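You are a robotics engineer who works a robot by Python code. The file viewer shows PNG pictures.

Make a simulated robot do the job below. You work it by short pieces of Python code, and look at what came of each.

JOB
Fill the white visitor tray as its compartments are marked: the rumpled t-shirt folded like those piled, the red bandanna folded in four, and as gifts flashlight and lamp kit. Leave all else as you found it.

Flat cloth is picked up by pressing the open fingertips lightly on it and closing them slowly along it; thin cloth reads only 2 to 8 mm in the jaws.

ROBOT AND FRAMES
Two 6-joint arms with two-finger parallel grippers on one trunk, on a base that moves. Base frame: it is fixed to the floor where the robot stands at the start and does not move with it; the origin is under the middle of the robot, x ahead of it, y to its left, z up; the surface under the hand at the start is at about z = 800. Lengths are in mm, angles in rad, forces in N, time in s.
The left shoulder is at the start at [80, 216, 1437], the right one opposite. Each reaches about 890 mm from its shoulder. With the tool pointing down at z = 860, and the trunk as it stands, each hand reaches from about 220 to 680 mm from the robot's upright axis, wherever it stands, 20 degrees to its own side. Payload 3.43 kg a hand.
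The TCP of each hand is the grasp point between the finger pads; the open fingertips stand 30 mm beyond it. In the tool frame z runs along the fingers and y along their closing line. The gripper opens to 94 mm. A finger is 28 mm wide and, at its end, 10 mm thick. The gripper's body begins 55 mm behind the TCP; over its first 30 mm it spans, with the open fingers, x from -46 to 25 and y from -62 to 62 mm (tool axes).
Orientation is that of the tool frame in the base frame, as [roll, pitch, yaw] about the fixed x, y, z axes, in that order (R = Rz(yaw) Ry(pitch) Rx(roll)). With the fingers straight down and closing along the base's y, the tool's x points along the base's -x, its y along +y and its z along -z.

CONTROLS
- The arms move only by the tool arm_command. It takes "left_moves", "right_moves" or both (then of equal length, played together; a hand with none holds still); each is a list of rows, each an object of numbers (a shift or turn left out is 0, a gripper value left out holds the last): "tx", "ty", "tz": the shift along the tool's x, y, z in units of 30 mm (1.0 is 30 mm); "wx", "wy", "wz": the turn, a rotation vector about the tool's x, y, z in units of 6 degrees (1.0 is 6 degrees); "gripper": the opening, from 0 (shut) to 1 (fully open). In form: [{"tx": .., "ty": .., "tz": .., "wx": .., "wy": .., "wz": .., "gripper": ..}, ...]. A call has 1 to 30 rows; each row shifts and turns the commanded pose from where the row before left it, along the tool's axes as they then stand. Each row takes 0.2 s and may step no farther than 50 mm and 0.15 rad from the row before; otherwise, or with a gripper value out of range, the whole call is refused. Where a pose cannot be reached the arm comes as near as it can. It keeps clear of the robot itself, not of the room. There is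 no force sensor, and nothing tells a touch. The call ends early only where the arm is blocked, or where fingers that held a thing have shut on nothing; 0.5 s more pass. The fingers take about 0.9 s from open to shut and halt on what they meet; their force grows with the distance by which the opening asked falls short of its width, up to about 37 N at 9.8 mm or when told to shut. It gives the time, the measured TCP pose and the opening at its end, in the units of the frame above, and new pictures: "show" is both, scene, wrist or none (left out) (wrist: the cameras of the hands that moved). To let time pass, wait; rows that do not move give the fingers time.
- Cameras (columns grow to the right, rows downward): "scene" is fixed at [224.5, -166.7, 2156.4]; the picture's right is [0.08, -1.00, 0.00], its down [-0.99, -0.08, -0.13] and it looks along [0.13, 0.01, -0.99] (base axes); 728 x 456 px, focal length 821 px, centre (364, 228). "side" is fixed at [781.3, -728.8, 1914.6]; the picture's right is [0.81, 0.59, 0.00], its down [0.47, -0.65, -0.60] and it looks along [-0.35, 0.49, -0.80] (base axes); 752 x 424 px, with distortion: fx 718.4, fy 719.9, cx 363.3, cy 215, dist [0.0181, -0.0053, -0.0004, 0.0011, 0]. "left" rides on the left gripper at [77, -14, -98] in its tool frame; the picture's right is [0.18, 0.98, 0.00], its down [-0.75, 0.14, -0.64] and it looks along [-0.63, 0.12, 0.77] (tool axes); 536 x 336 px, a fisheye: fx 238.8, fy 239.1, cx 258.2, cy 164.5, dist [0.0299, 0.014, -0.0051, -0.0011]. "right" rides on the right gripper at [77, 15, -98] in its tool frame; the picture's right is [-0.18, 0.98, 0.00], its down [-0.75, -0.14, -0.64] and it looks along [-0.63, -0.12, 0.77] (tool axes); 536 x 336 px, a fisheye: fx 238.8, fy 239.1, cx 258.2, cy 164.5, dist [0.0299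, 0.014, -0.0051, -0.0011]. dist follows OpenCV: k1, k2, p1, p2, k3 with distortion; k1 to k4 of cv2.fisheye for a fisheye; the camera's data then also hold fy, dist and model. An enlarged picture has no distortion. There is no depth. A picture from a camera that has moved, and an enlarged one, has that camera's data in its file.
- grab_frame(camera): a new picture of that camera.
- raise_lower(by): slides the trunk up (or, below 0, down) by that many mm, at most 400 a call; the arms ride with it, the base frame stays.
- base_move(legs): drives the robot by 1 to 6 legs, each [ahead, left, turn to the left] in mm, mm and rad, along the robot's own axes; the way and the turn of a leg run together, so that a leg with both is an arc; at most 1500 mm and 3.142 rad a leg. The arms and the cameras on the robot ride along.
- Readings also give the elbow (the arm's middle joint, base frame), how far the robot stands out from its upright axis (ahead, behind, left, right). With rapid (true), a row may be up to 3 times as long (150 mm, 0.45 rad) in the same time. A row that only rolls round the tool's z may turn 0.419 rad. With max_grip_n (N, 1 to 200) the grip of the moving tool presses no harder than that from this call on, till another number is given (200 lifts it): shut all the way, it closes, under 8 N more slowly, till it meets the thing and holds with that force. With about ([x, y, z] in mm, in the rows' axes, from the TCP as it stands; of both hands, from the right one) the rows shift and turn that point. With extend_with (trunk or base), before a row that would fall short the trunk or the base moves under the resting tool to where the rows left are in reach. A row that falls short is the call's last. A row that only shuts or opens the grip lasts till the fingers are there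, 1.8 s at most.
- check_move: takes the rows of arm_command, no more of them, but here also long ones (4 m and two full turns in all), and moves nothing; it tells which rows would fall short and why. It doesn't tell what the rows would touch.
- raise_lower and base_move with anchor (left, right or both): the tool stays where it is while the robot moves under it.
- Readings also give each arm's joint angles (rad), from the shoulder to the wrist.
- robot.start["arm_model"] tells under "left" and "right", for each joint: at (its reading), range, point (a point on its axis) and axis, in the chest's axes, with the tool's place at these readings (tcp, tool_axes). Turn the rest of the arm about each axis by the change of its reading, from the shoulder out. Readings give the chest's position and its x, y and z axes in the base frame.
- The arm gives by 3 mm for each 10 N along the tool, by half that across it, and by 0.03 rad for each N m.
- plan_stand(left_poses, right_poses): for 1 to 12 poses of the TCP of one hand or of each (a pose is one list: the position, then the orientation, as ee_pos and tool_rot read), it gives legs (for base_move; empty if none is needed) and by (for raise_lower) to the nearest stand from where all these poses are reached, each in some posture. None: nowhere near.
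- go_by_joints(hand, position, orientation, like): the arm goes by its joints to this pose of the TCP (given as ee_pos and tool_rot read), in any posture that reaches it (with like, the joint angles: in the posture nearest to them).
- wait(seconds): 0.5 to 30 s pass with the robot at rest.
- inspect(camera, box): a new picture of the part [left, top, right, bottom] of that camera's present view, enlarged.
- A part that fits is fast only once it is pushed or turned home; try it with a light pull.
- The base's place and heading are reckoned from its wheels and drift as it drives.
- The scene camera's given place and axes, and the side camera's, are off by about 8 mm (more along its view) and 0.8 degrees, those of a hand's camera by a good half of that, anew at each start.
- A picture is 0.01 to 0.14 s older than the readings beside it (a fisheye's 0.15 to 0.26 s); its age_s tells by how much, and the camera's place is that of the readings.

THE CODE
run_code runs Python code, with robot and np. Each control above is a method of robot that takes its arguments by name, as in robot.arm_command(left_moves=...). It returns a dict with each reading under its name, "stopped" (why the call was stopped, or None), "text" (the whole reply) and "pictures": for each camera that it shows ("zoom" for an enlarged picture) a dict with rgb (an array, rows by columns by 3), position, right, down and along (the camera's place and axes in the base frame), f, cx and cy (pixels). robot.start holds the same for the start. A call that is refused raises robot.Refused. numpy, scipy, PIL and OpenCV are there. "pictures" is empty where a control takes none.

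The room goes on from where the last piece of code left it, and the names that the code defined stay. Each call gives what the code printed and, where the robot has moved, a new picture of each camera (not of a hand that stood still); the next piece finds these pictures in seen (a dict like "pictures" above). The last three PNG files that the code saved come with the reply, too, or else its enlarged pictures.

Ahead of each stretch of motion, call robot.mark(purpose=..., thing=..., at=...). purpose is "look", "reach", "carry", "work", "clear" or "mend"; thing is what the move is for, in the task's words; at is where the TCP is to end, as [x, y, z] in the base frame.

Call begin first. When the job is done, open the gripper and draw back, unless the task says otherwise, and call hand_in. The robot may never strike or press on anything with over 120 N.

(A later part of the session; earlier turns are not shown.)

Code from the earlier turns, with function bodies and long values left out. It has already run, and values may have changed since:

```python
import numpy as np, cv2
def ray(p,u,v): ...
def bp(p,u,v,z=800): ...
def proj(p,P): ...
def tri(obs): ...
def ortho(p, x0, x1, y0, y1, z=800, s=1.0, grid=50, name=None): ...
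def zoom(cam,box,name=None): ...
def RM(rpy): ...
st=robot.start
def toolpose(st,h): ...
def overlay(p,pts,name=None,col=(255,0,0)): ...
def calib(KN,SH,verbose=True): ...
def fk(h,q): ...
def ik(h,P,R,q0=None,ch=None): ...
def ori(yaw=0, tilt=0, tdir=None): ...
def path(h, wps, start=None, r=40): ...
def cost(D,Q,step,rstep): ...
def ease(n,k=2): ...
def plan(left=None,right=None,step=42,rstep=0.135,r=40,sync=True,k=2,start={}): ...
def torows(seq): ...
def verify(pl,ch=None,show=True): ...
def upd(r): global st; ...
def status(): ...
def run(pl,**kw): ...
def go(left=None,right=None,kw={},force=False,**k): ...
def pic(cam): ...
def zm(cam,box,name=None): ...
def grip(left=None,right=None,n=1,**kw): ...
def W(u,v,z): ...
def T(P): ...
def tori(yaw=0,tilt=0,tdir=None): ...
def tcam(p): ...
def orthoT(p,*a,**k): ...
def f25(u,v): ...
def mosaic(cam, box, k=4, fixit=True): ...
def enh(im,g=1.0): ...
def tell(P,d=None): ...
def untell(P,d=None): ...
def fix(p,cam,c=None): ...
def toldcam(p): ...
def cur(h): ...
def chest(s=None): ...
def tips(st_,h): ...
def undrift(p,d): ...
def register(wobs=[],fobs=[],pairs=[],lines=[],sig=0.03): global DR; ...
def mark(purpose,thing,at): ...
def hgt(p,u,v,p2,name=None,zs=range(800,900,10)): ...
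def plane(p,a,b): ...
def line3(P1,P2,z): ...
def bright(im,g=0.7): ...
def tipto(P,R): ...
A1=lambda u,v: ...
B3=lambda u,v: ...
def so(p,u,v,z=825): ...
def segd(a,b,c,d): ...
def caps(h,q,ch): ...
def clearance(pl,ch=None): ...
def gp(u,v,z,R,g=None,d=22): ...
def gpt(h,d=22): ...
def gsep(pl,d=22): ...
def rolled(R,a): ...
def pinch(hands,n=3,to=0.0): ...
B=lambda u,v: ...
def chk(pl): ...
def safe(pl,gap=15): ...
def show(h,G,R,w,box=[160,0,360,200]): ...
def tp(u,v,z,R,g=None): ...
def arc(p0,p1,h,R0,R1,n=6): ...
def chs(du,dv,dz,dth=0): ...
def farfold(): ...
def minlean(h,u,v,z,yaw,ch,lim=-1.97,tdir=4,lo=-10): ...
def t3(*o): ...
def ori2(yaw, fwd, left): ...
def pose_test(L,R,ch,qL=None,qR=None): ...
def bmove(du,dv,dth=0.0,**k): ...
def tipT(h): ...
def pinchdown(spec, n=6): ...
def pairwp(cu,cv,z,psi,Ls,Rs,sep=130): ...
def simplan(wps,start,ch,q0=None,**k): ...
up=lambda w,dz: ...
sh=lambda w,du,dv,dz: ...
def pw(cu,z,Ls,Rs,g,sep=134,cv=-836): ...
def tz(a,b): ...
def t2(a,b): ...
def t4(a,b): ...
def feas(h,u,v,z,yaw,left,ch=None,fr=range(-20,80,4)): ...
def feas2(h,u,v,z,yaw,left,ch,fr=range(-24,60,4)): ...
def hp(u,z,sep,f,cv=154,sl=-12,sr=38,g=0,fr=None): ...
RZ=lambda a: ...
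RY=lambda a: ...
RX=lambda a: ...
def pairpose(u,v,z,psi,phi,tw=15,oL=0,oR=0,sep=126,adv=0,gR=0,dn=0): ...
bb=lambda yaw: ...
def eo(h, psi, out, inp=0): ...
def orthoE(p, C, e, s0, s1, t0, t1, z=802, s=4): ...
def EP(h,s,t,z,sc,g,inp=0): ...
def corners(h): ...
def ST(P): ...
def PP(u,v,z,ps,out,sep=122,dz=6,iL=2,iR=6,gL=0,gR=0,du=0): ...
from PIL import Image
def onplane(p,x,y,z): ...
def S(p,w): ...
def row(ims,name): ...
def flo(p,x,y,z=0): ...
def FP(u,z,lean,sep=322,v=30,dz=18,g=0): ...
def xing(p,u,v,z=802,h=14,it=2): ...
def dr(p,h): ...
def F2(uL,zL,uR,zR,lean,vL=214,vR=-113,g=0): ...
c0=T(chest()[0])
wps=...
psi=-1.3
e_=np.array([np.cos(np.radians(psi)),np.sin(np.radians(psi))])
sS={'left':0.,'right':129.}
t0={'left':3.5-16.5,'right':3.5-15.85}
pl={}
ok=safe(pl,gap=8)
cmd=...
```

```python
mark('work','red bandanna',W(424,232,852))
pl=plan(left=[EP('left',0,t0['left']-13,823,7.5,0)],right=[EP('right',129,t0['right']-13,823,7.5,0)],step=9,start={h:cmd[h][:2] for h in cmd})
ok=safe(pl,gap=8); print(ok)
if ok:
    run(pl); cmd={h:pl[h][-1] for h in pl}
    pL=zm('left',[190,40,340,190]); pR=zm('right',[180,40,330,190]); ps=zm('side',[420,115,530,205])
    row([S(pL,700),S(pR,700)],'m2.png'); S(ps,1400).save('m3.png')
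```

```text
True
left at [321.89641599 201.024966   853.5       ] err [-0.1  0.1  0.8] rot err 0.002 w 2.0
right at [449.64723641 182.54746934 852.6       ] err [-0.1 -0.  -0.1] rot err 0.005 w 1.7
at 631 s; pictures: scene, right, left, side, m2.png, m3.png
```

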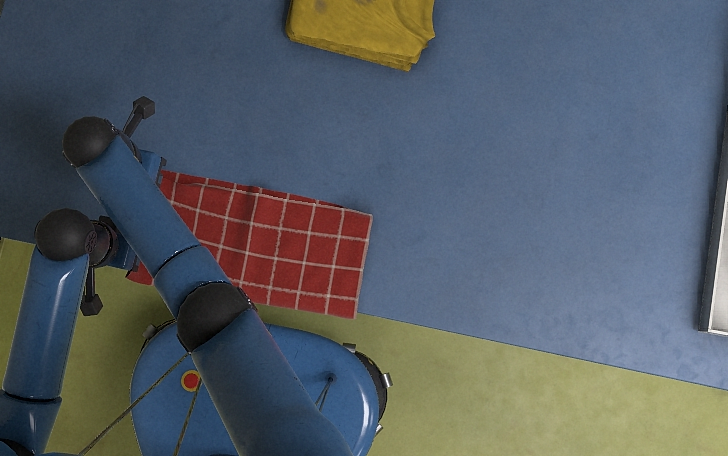

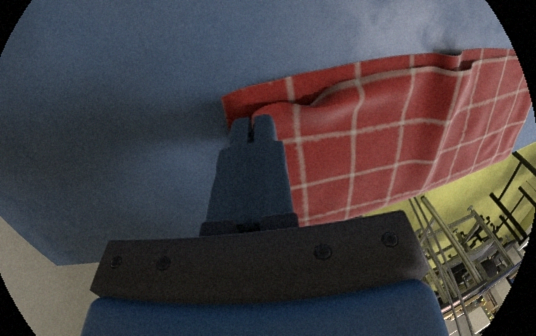

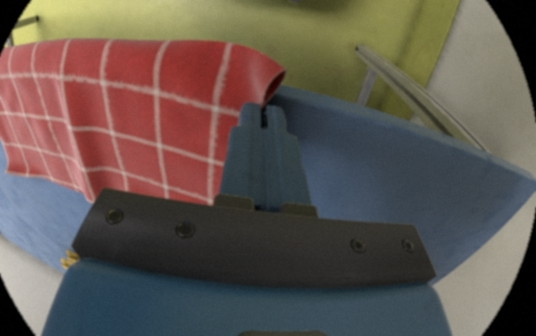

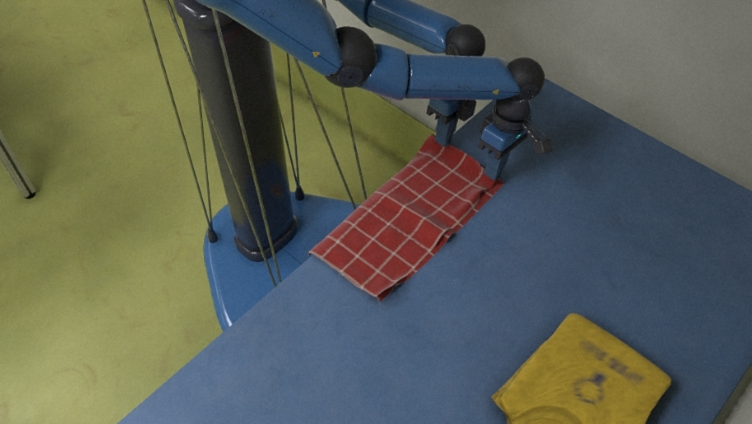

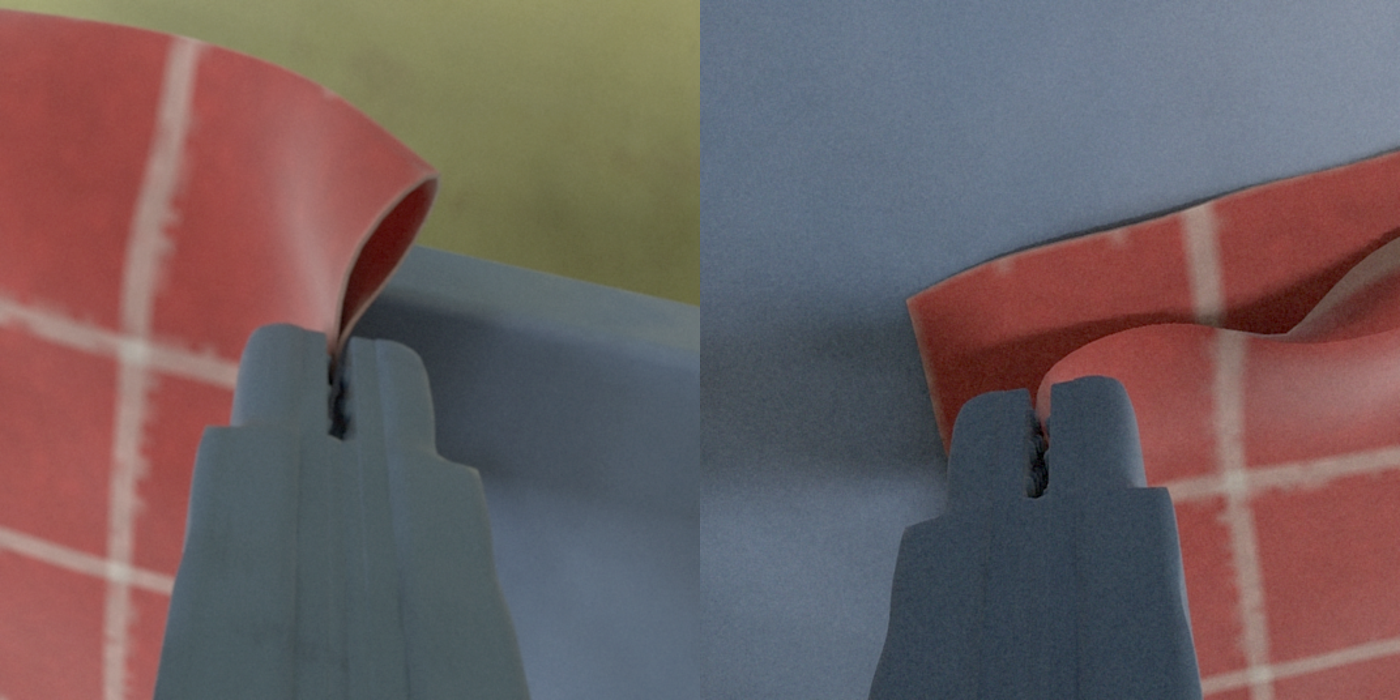

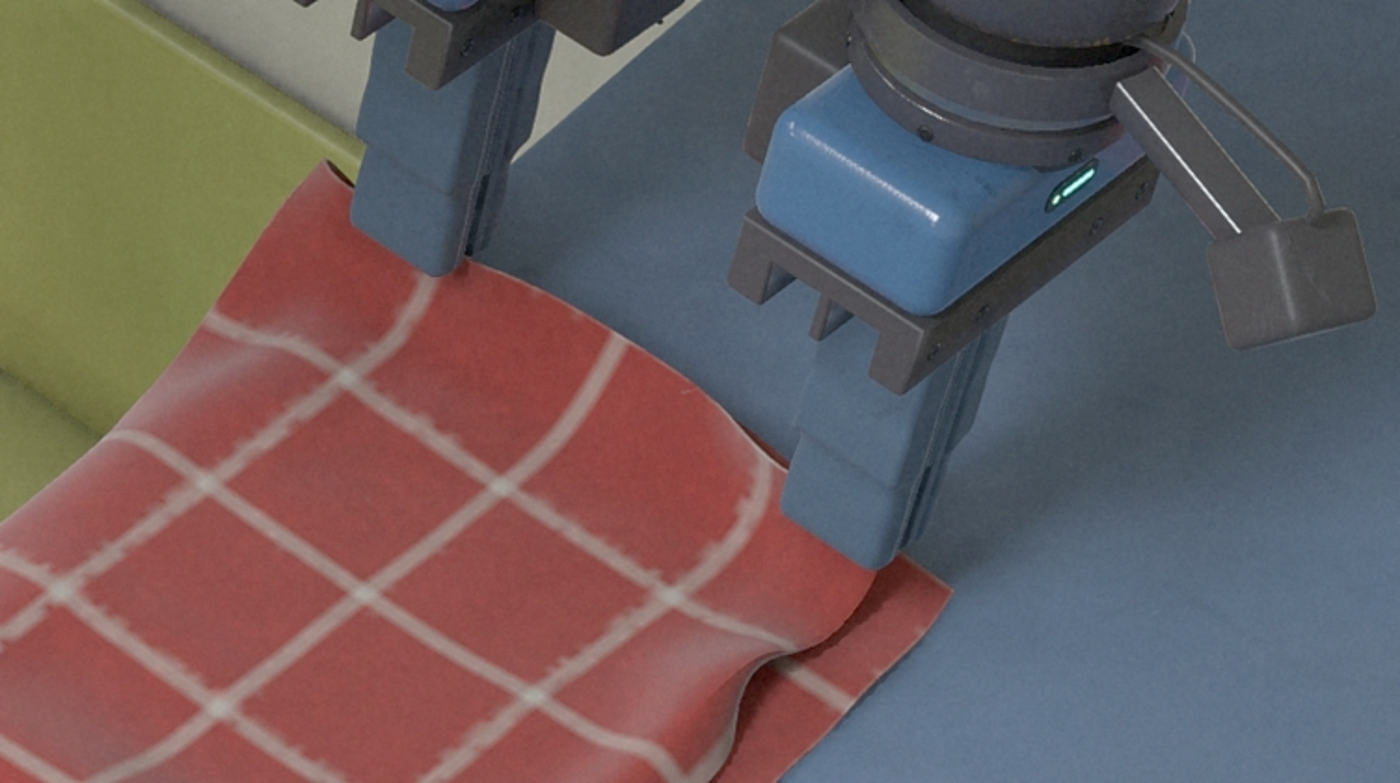

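```python
mark('mend','red bandanna',W(422,228,850))
a=EP('right',128,-25,816,5,0); b=EP('right',127,-29,822,3,0.38)
seq=[cmd['right'],EP('right',128.5,-25,819,6.5,0),a,(a[0],a[1],0.38),EP('right',127.5,-27,820,4,0.38),b]
pl={'right':seq}
ok=safe(pl,gap=8); print(ok)
if ok:
    run(pl); cmd['right']=seq[-1]
    pR=zm('right',[180,40,330,190]); ps=zm('side',[455,150,525,205])
    row([S(pR,700),Image.fromarray(bright(np.asarray(orthoT(pR,360,490,170,280,z=802,s=5.4,grid=10))))],'m2.png'); S(ps,1400).save('m3.png')
```

```text
True
right at [446.25894374 176.39202681 852.        ] err [-0.6 -0.6  0. ] rot err 0.004 w 35.6
at 632 s; pictures: scene, right, side, m2.png, m3.png
```

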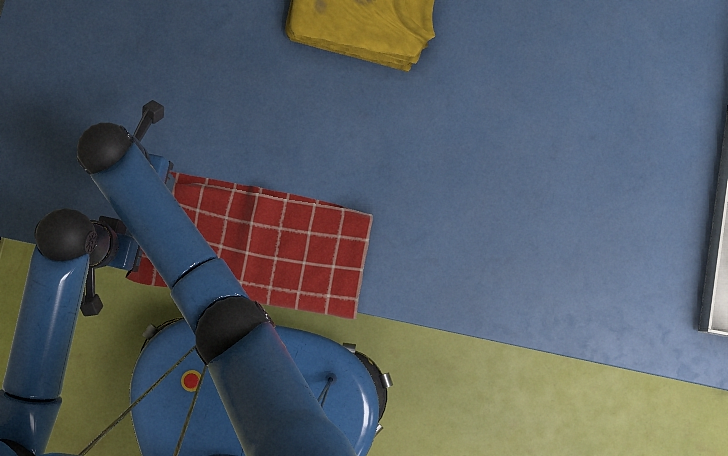

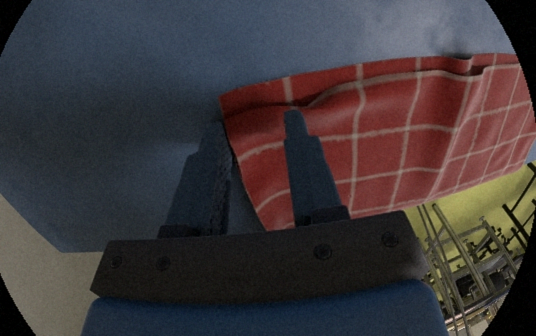

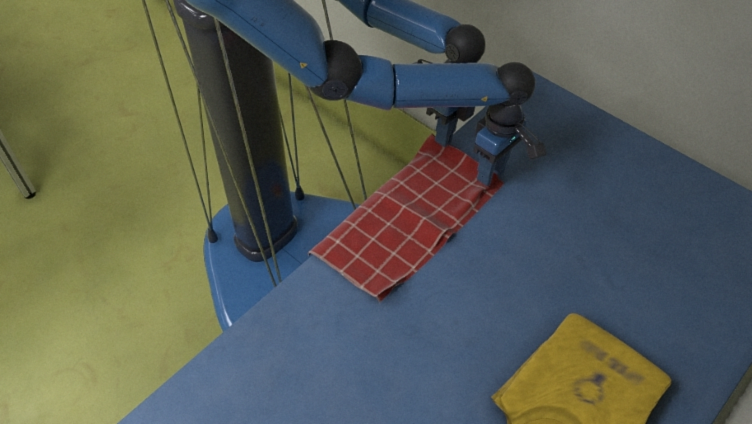

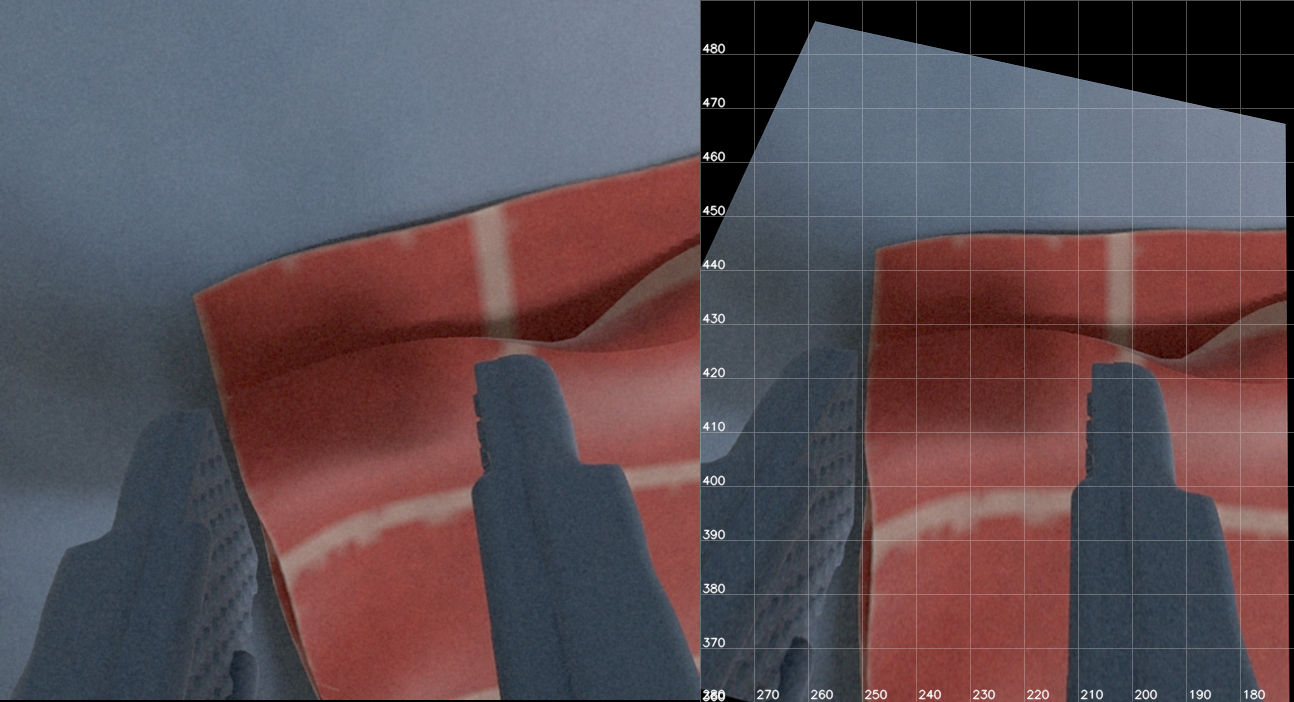

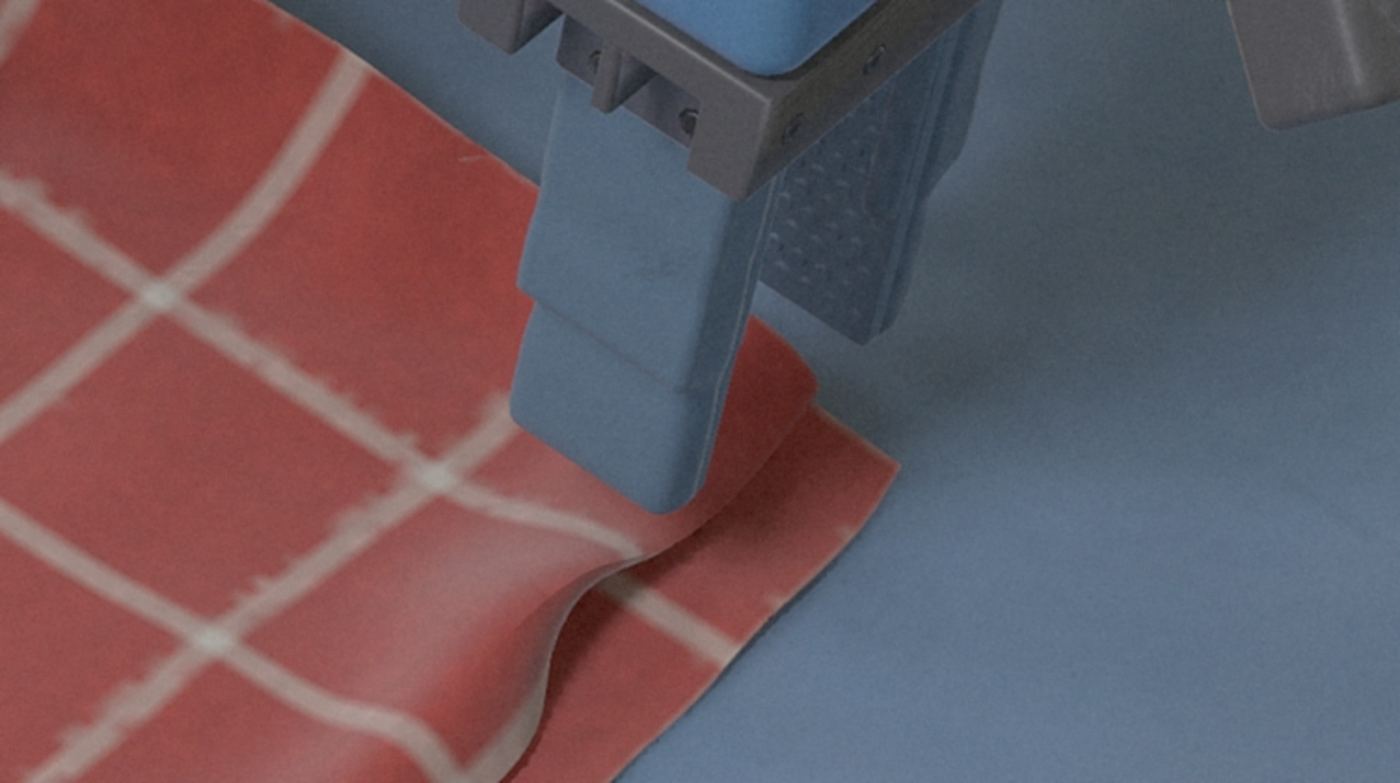

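```python
C1=np.array([421.,249.0]); psi=-2.5; e_=np.array([np.cos(np.radians(psi)),np.sin(np.radians(psi))]); n_=np.array([-e_[1],e_[0]])
w0=35.6; tin=2.5-w0
def RP(w,g,dz=-3.0,T3=2.9,h='right',s=0):
    sc=min(np.degrees(np.arcsin(1.65/max(w,2))),5.8)
    return EP(h,s,tin+w/2,800.3+T3-w/2*np.sin(np.radians(sc))+dz,sc,g)
mark('mend','red bandanna',W(421,218,830))
pl=plan(right=[RP(w0,0.38,dz=8),RP(w0,0.38)],step=12,r=4)
ok=safe(pl,gap=6); print(ok)
if ok:
    run(pl); cmd['right']=pl['right'][-1]; corners('right')
    pR=zm('right',[180,40,330,190]); ps=zm('side',[455,150,525,205])
    row([S(pR,700),Image.fromarray(bright(np.asarray(orthoT(pR,360,490,170,280,z=802,s=5.4,grid=10))))],'m2.png'); S(ps,1400).save('m3.png')
```

```text
True
right at [446.35593814 181.49992188 831.9       ] err [-0.   0.5  2.6] rot err 0.005 w 35.6
right t -32.5 z inner edge 802.8 802.7 outer edge 803.2
right t 3.0 z inner edge 801.2 801.1 outer edge 800.7
at 633 s; pictures: scene, right, side, m2.png, m3.png
```

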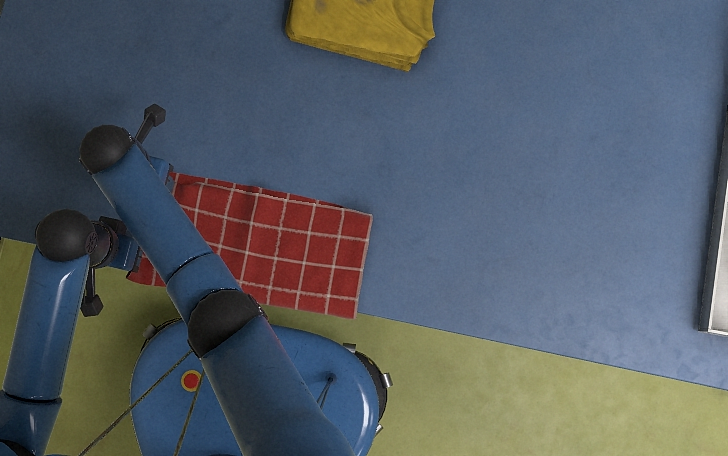

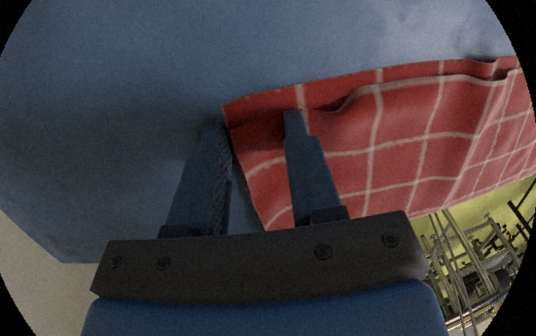

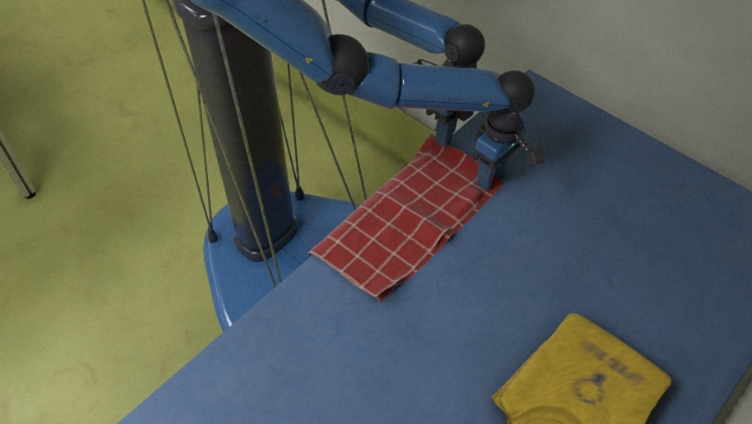

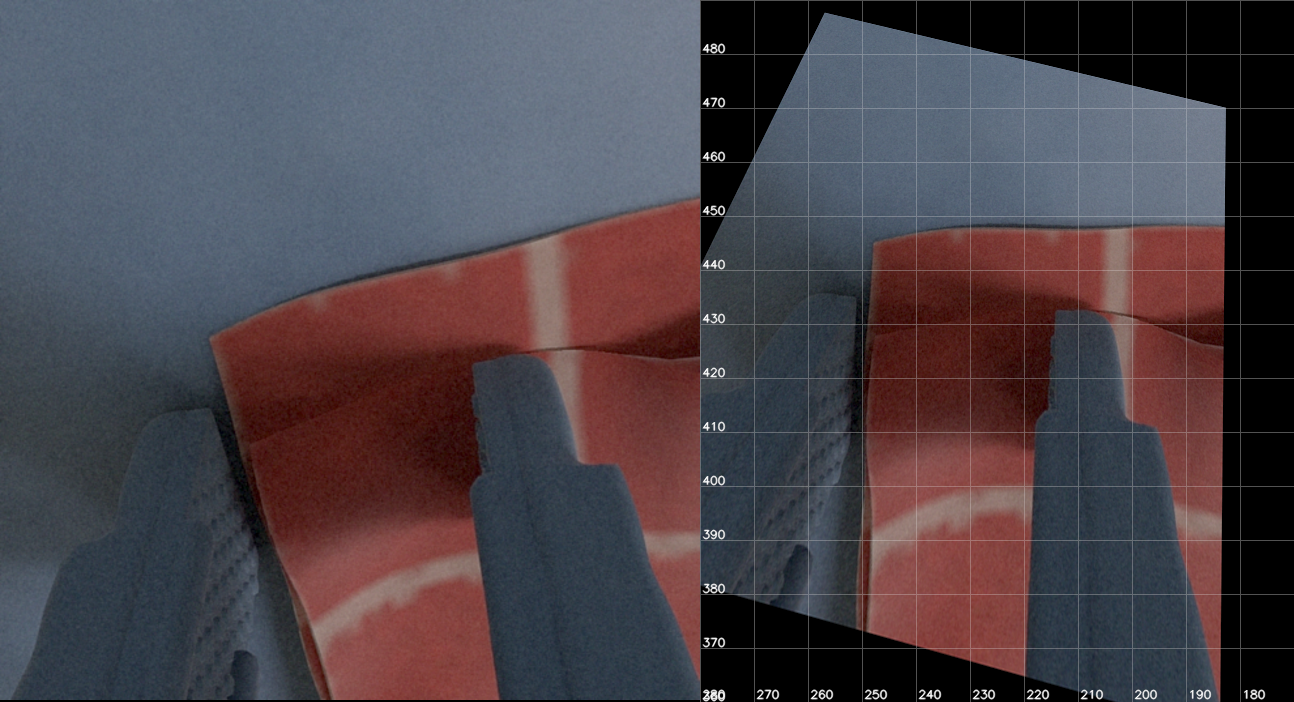

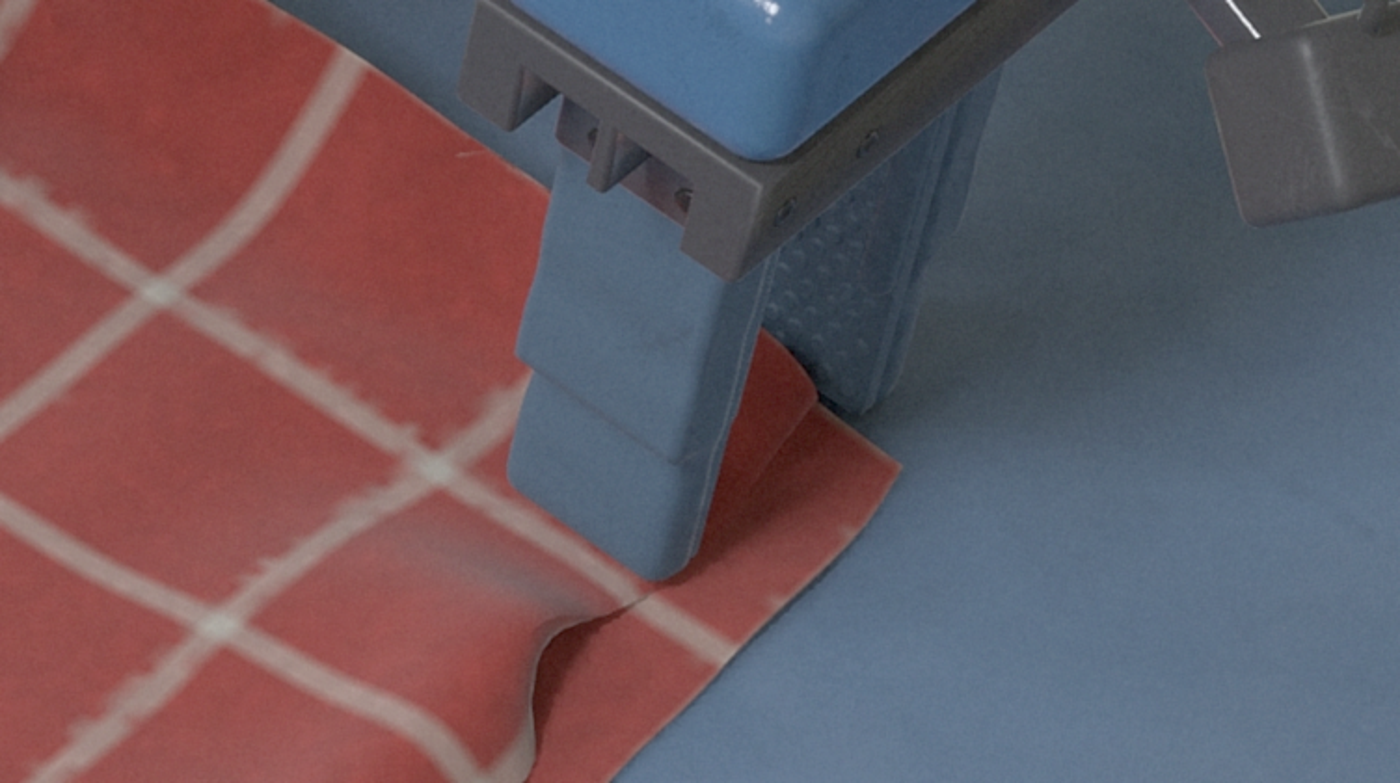

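```python
def RQ(w,g,sc,z=799.2,h='right',s=0): return EP(h,s,tin+w/2,z,sc,g)
seq=[cmd['right'],RQ(35.6,0.38,1.3),RQ(35.6,0.35,1.3),RQ(33,0.32,1.3),RQ(30,0.29,1.4),RQ(27.3,0.26,1.5),RQ(24.4,0.26,1.7)]
pl={'right':seq}
ok=safe(pl,gap=6); print(ok)
if ok:
    run(pl); cmd['right']=pl['right'][-1]; corners('right')
    pR=zm('right',[190,60,320,190]); ps=zm('side',[465,160,515,200])
    S(pR,900).save('m2.png'); S(ps,1400).save('m3.png')
```

```text
True
right at [446.02198136 177.21290977 832.2       ] err [0.7 2.3 3. ] rot err 0.004 w 22.8
right t -29.8 z inner edge 802.5 802.5 outer edge 802.8
right t -7.1 z inner edge 801.9 801.9 outer edge 801.6
at 635 s; pictures: scene, right, side, m2.png, m3.png
```

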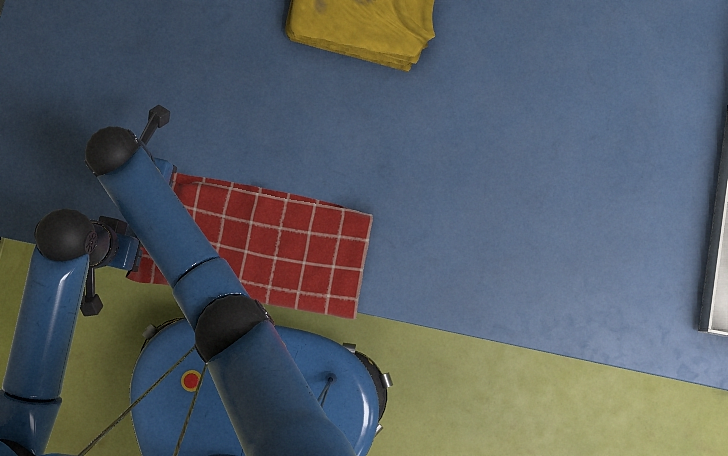

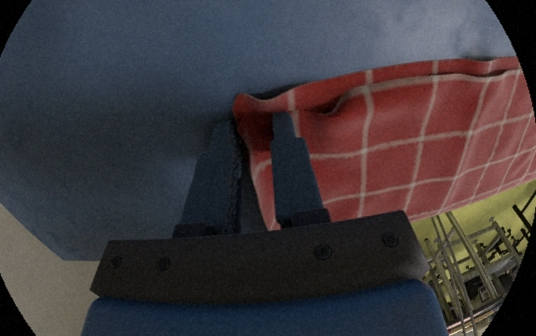

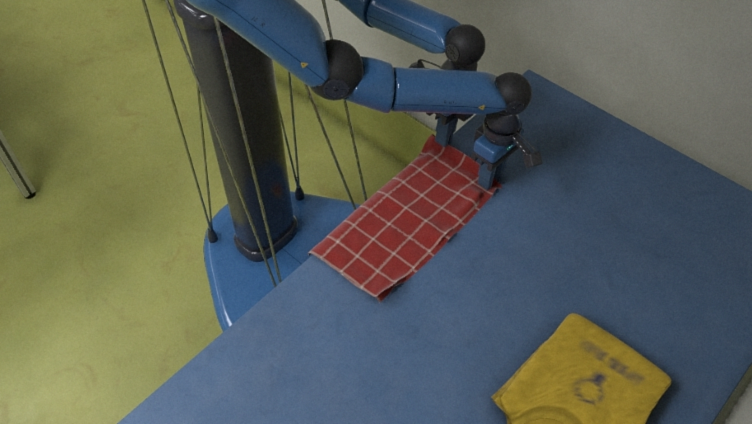

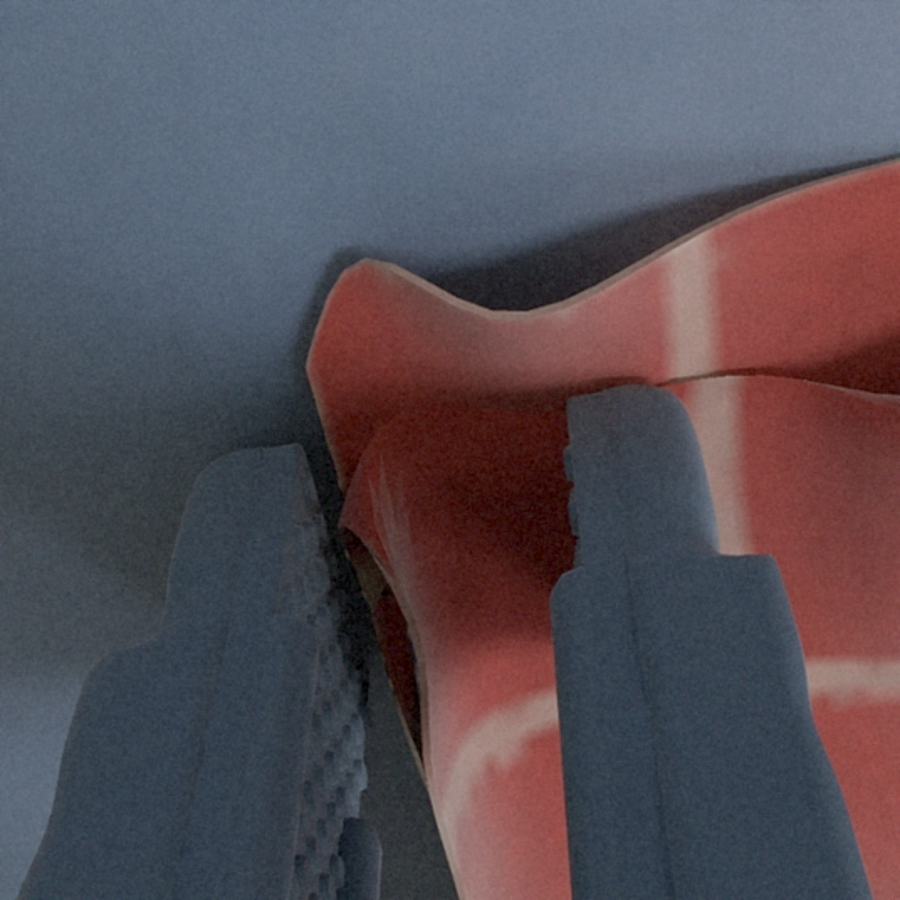

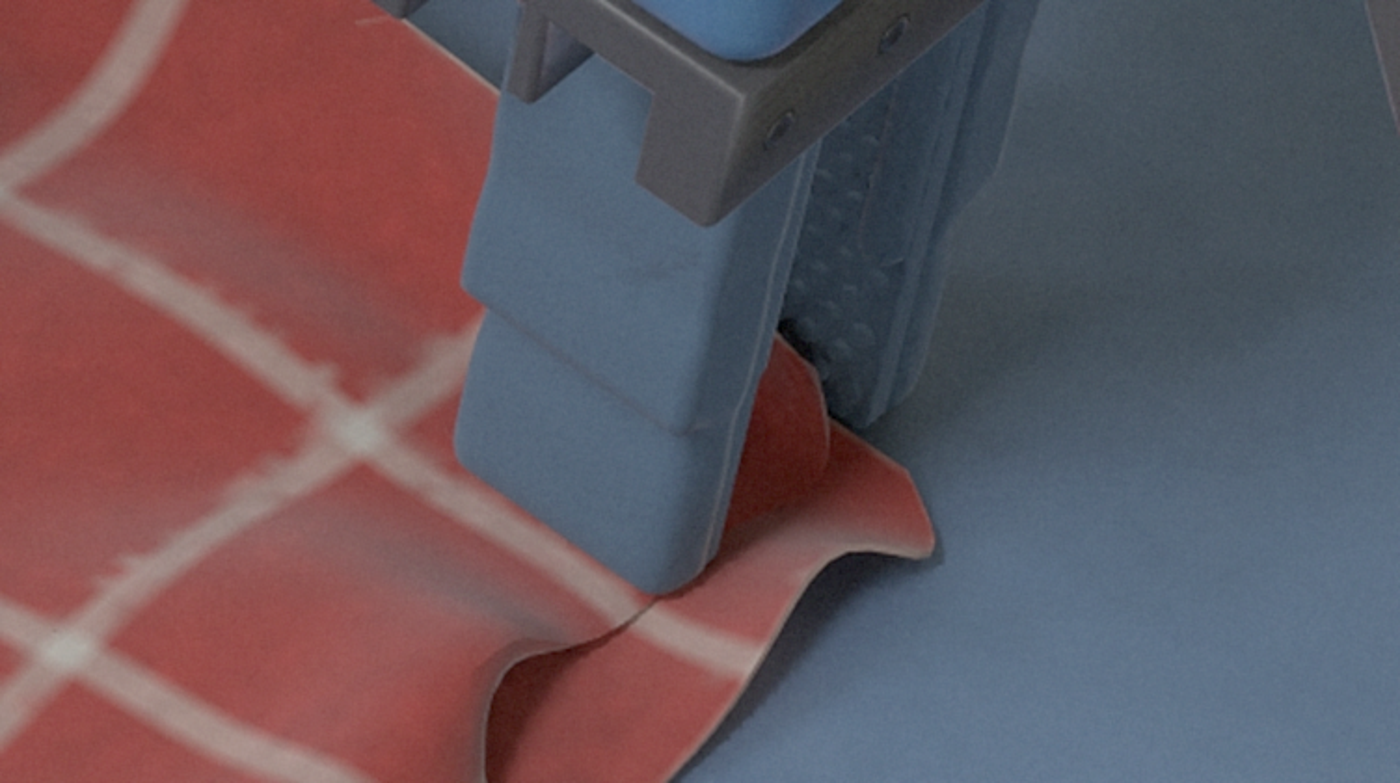

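```python
seq=[cmd['right'],RQ(23,0.21,2.4),RQ(20,0.17,2.8),RQ(16.5,0.13,3.2),RQ(13,0.0,3.8),RQ(8,0.0,4.6),RQ(5,0.0,5.3),RQ(4,0.0,5.5)]
pl={'right':seq}
ok=safe(pl,gap=6); print(ok)
if ok:
    run(pl); cmd['right']=pl['right'][-1]; corners('right')
    pR0=zm('right',[190,60,320,190]); ps0=zm('side',[465,160,515,200])
    pl=plan(right=[RQ(8,0,6,z=824)],step=9,start={'right':cmd['right'][:2]})
    if safe(pl,gap=6):
        run(pl); cmd['right']=pl['right'][-1]
    pR=zm('right',[190,60,320,190]); ps=zm('side',[460,155,520,200])
    row([S(pR0,750),S(pR,750)],'m2.png'); row([S(ps0,750),S(ps,750)],'m3.png')
```

```text
True
right at [444.77917938 168.98457803 832.3       ] err [0.8 2.1 3.2] rot err 0.009 w 3.3
right t -30.3 z inner edge 802.6 802.5 outer edge 803.5
right t -27.0 z inner edge 802.3 802.2 outer edge 801.4
right at [444.12012587 169.53743286 853.4       ] err [-0.2  0.5 -0.4] rot err 0.007 w 2.6
at 639 s; pictures: scene, right, side, m2.png, m3.png
```

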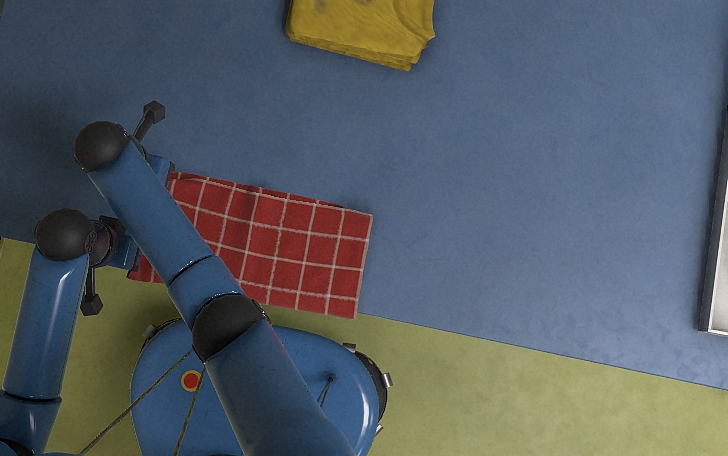

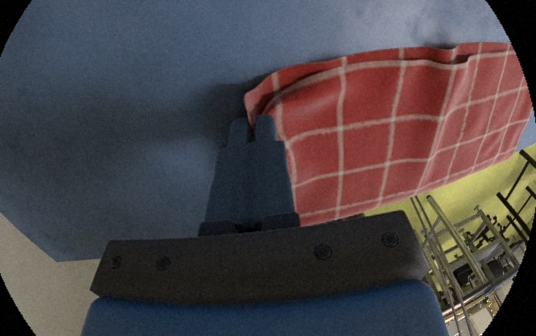

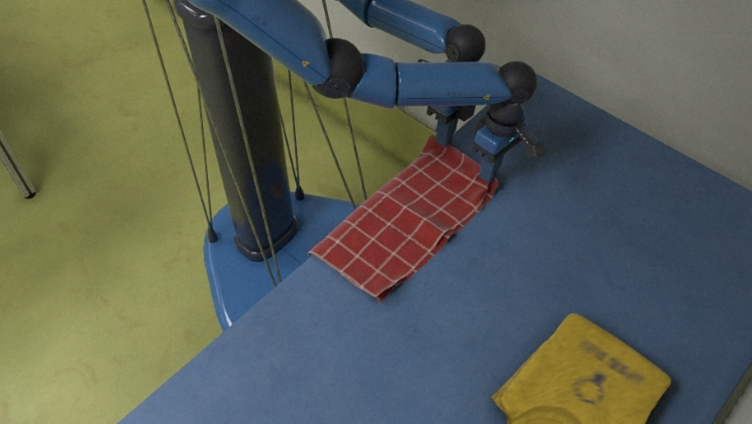

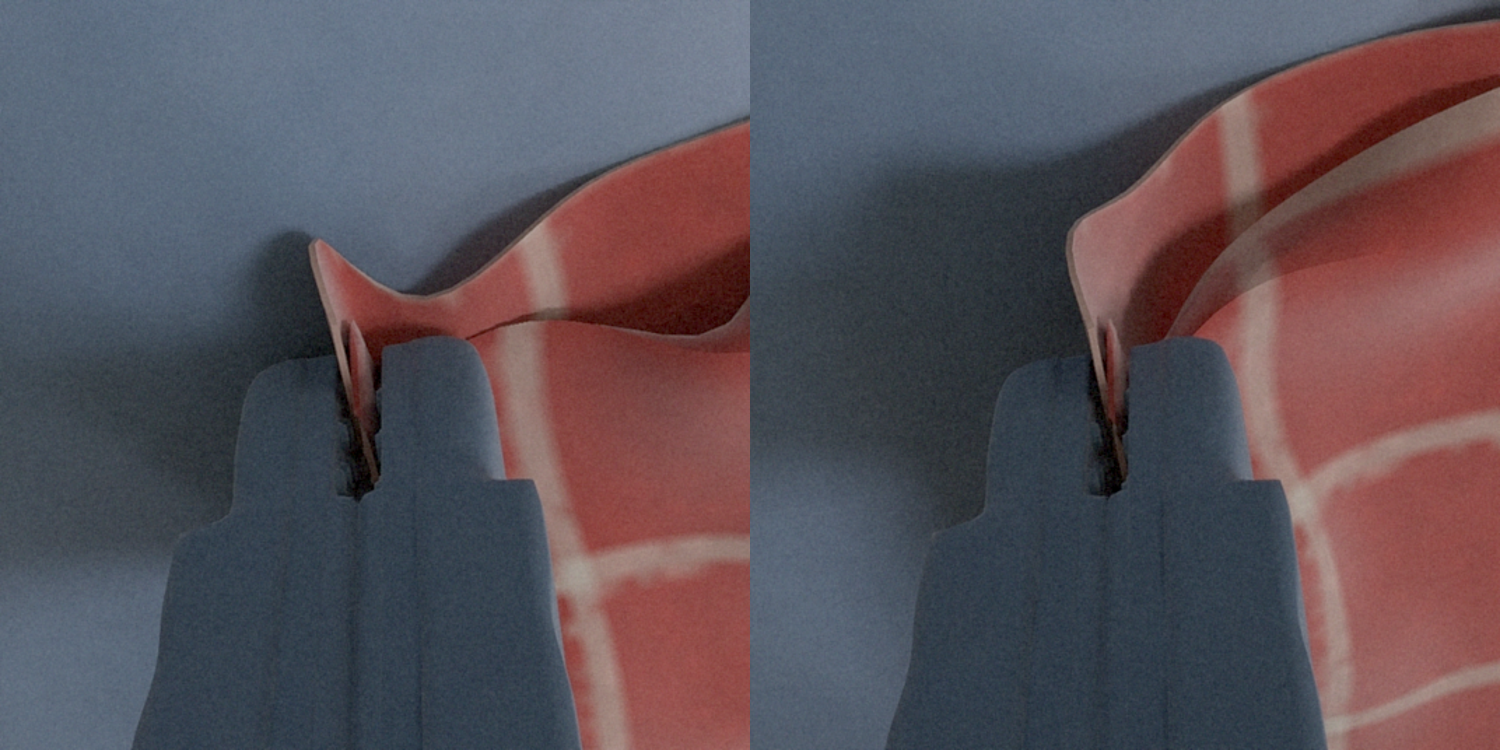

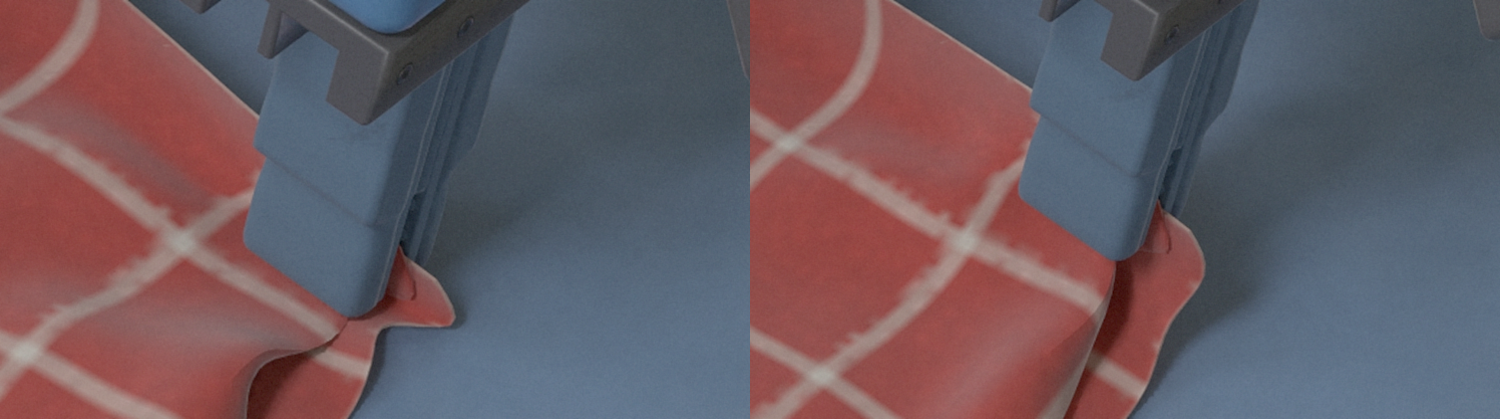

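```python
c0=T(chest()[0]); print(c0,tipT('left'),tipT('right'))
def sh_(p,dz): return (p[0]+np.array([0,0,dz]),p[1],p[2])
for up_ in (0,95):
    print('up',up_)
    s0=(sh_(cmd['left'],up_),sh_(cmd['right'],up_))
    wps=[PP(385,200,930+up_*0.55,-12,0,sep=124,dz=-14,iL=4,iR=3,du=-6),PP(460,150,1030+up_*0.3,-45,16,sep=123,dz=-19,iL=6,iR=1),PP(545,100,1135,-78,34,sep=123,dz=-21,iL=4,iR=3),PP(600,70,1250,-90,44,sep=123,dz=-21,iL=3,iR=3)]
    simplan(wps,s0,chs(0,0,up_),step=32)
```

```text
[ -15.94581778   56.12982705 1405.9       ] [294.7 235.5 823.6] [419.2 220.4 823.6]
up 0
gap [16, 18, 20, 24, 27, 31, 39, 46, 48, 50, 50, 46, 42, 41, 42, 43, 43, 43, 42, 42, 42] 
err [0, 0, 0, 0, 0, 0, 8, 14, 18, 21, 22, 20, 16, 11, 6, 3, 3, 3, 2, 1, 0]
left [-0.37 -0.35  0.    2.05 -0.3  -2.01 -1.42] [-0.02  0.63  0.    2.34  0.13 -1.7   0.03]
right [-0.85  0.38  0.    0.92 -0.24 -1.94 -2.25] [-0.4   0.6   0.    2.1   0.1  -1.57 -1.37]
up 95
gap [16, 18, 23, 28, 32, 36, 40, 41, 42, 41, 39, 39, 41, 42, 43, 43, 43, 42, 43] 
err [0, 0, 0, 0, 0, 0, 0, 0, 0, 0, 0, 0, 0, 0, 0, 0, 0, 0, 0]
left [-0.36 -0.35  0.    2.05 -0.27 -1.93 -1.37] [-0.02  0.41  0.    2.2   0.13 -1.7   0.03]
right [-0.85  0.24  0.    0.92 -0.22 -1.75 -2.25] [-0.4   0.57  0.    2.05  0.09 -1.57 -1.31]
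at 639 s; pictures: none, as the robot has not moved
```

```python
mark('carry','red bandanna',W(600,8,1255))
pLb=zm('left',[200,50,330,180])
upd(robot.raise_lower(by=95)); print(tipT('left'),tipT('right'),st['left_gripper_width'],st['right_gripper_width'])
pL=zm('left',[200,50,330,180]); pR=zm('right',[190,60,320,190]); ps=zm('side',[380,80,540,240])
row([S(pLb,500),S(pL,500),S(pR,500)],'m2.png'); S(ps,1400).save('m3.png')
```

```text
[294.5 235.2 918.3] [419.4 221.  918.2] 2.0 2.6
at 641 s; pictures: scene, right, left, side, m2.png, m3.png
```

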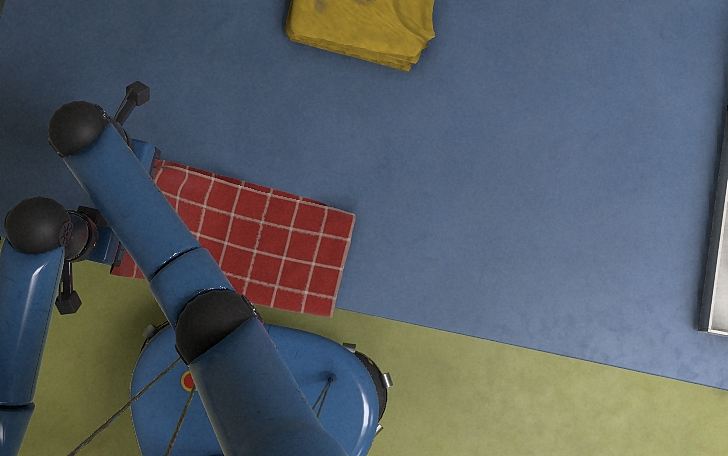

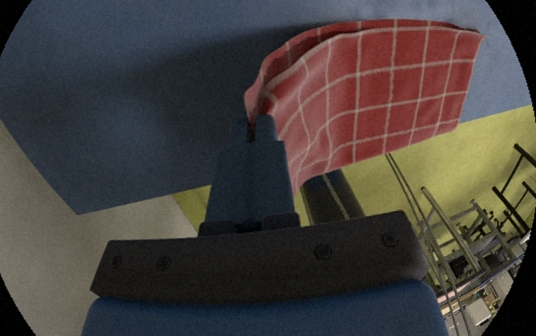

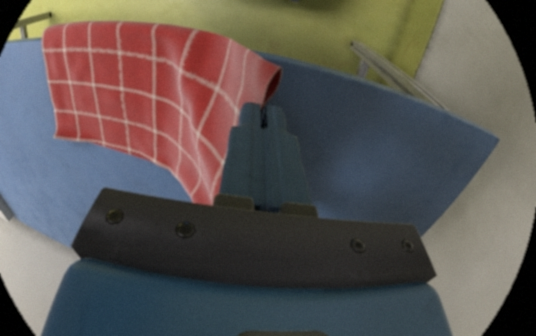

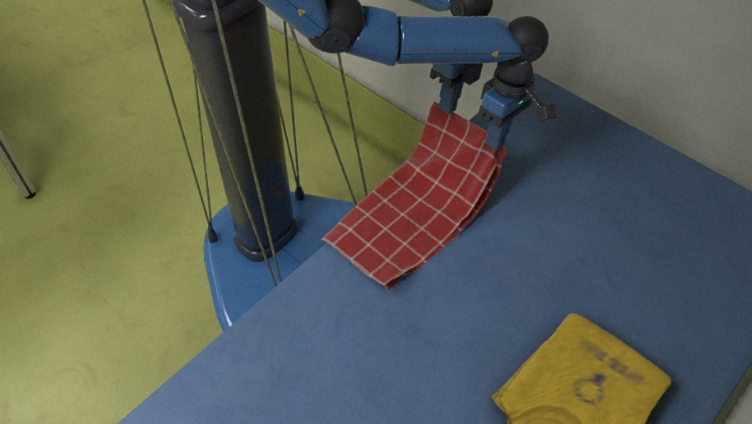

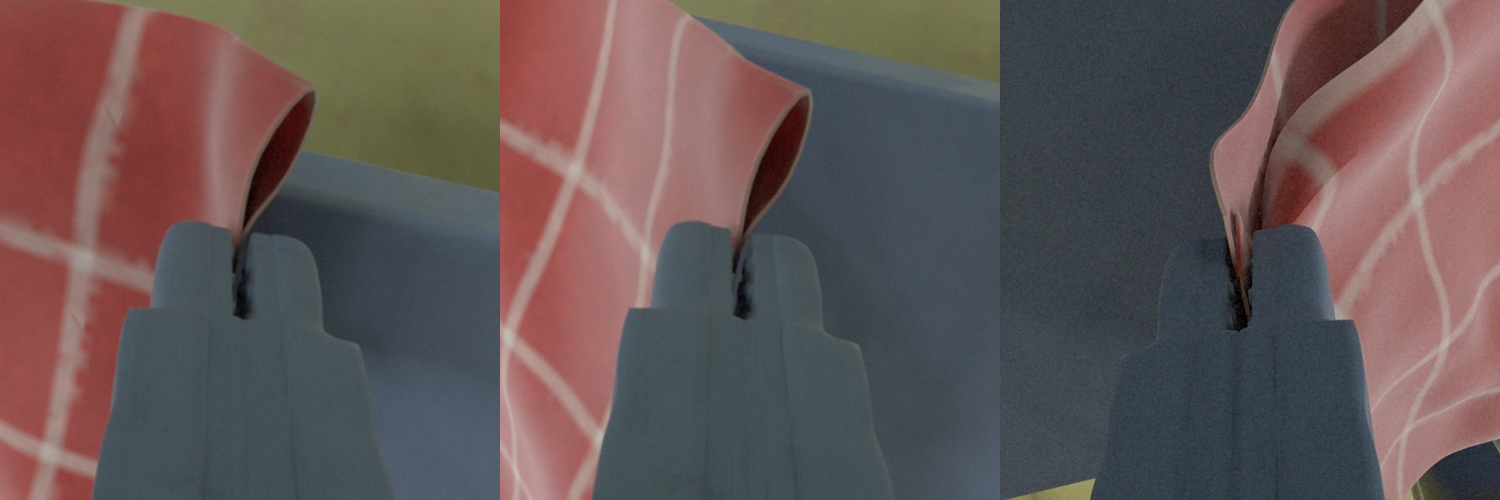

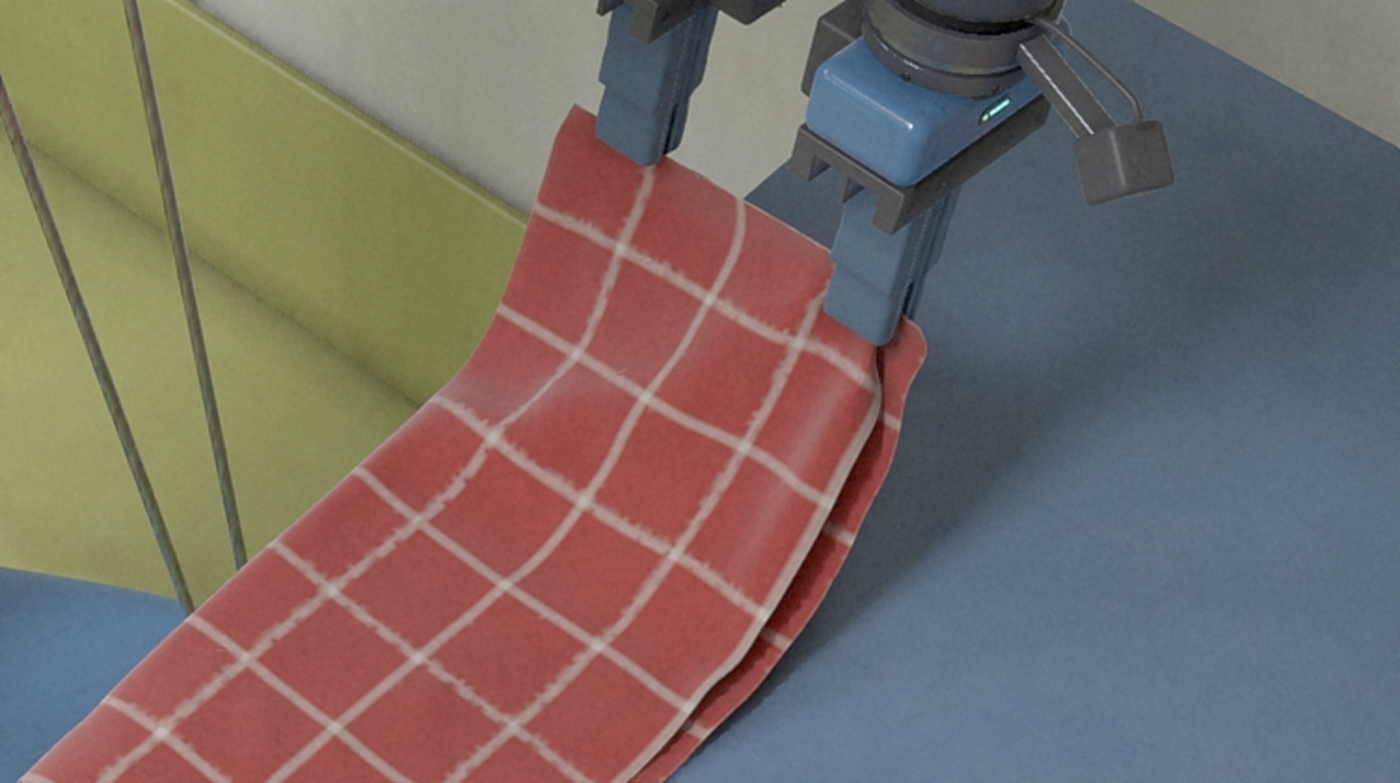

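```python
wps=[PP(385,200,982,-12,0,sep=124,dz=-12,iL=4,iR=3,du=-5),PP(460,150,1058,-45,16,sep=123,dz=-16,iL=6,iR=1),PP(545,100,1140,-78,34,sep=123,dz=-18,iL=4,iR=3),PP(600,70,1255,-90,44,sep=123,dz=-18,iL=3,iR=3)]
pl=plan([w[0] for w in wps],[w[1] for w in wps],step=28)
gsep(pl,30); ok=safe(pl,gap=8); print(ok)
if ok:
    run(pl); cmd={h:pl[h][-1] for h in pl}
    pL=zm('left',[110,0,330,220]); pR=zm('right',[190,0,410,220]); ps=zm('side',[420,60,680,340])
    row([S(pL,700),S(pR,700)],'m2.png'); S(ps,1400).save('m3.png')
```

```text
sep [125, 125, 124, 124, 122, 120, 119, 120, 121, 121, 119, 119, 119, 121, 123, 123, 123, 123, 124, 124]
True
left at [ 592.64378375   59.77089401 1276.2       ] err [ 1.4 -0.2 -0.4] rot err 0.003 w 1.7
right at [ 575.64875499  -65.68813914 1259.5       ] err [ 0.1 -0.5  0.9] rot err 0.003 w 2.6
at 645 s; pictures: scene, right, left, side, m2.png, m3.png
```

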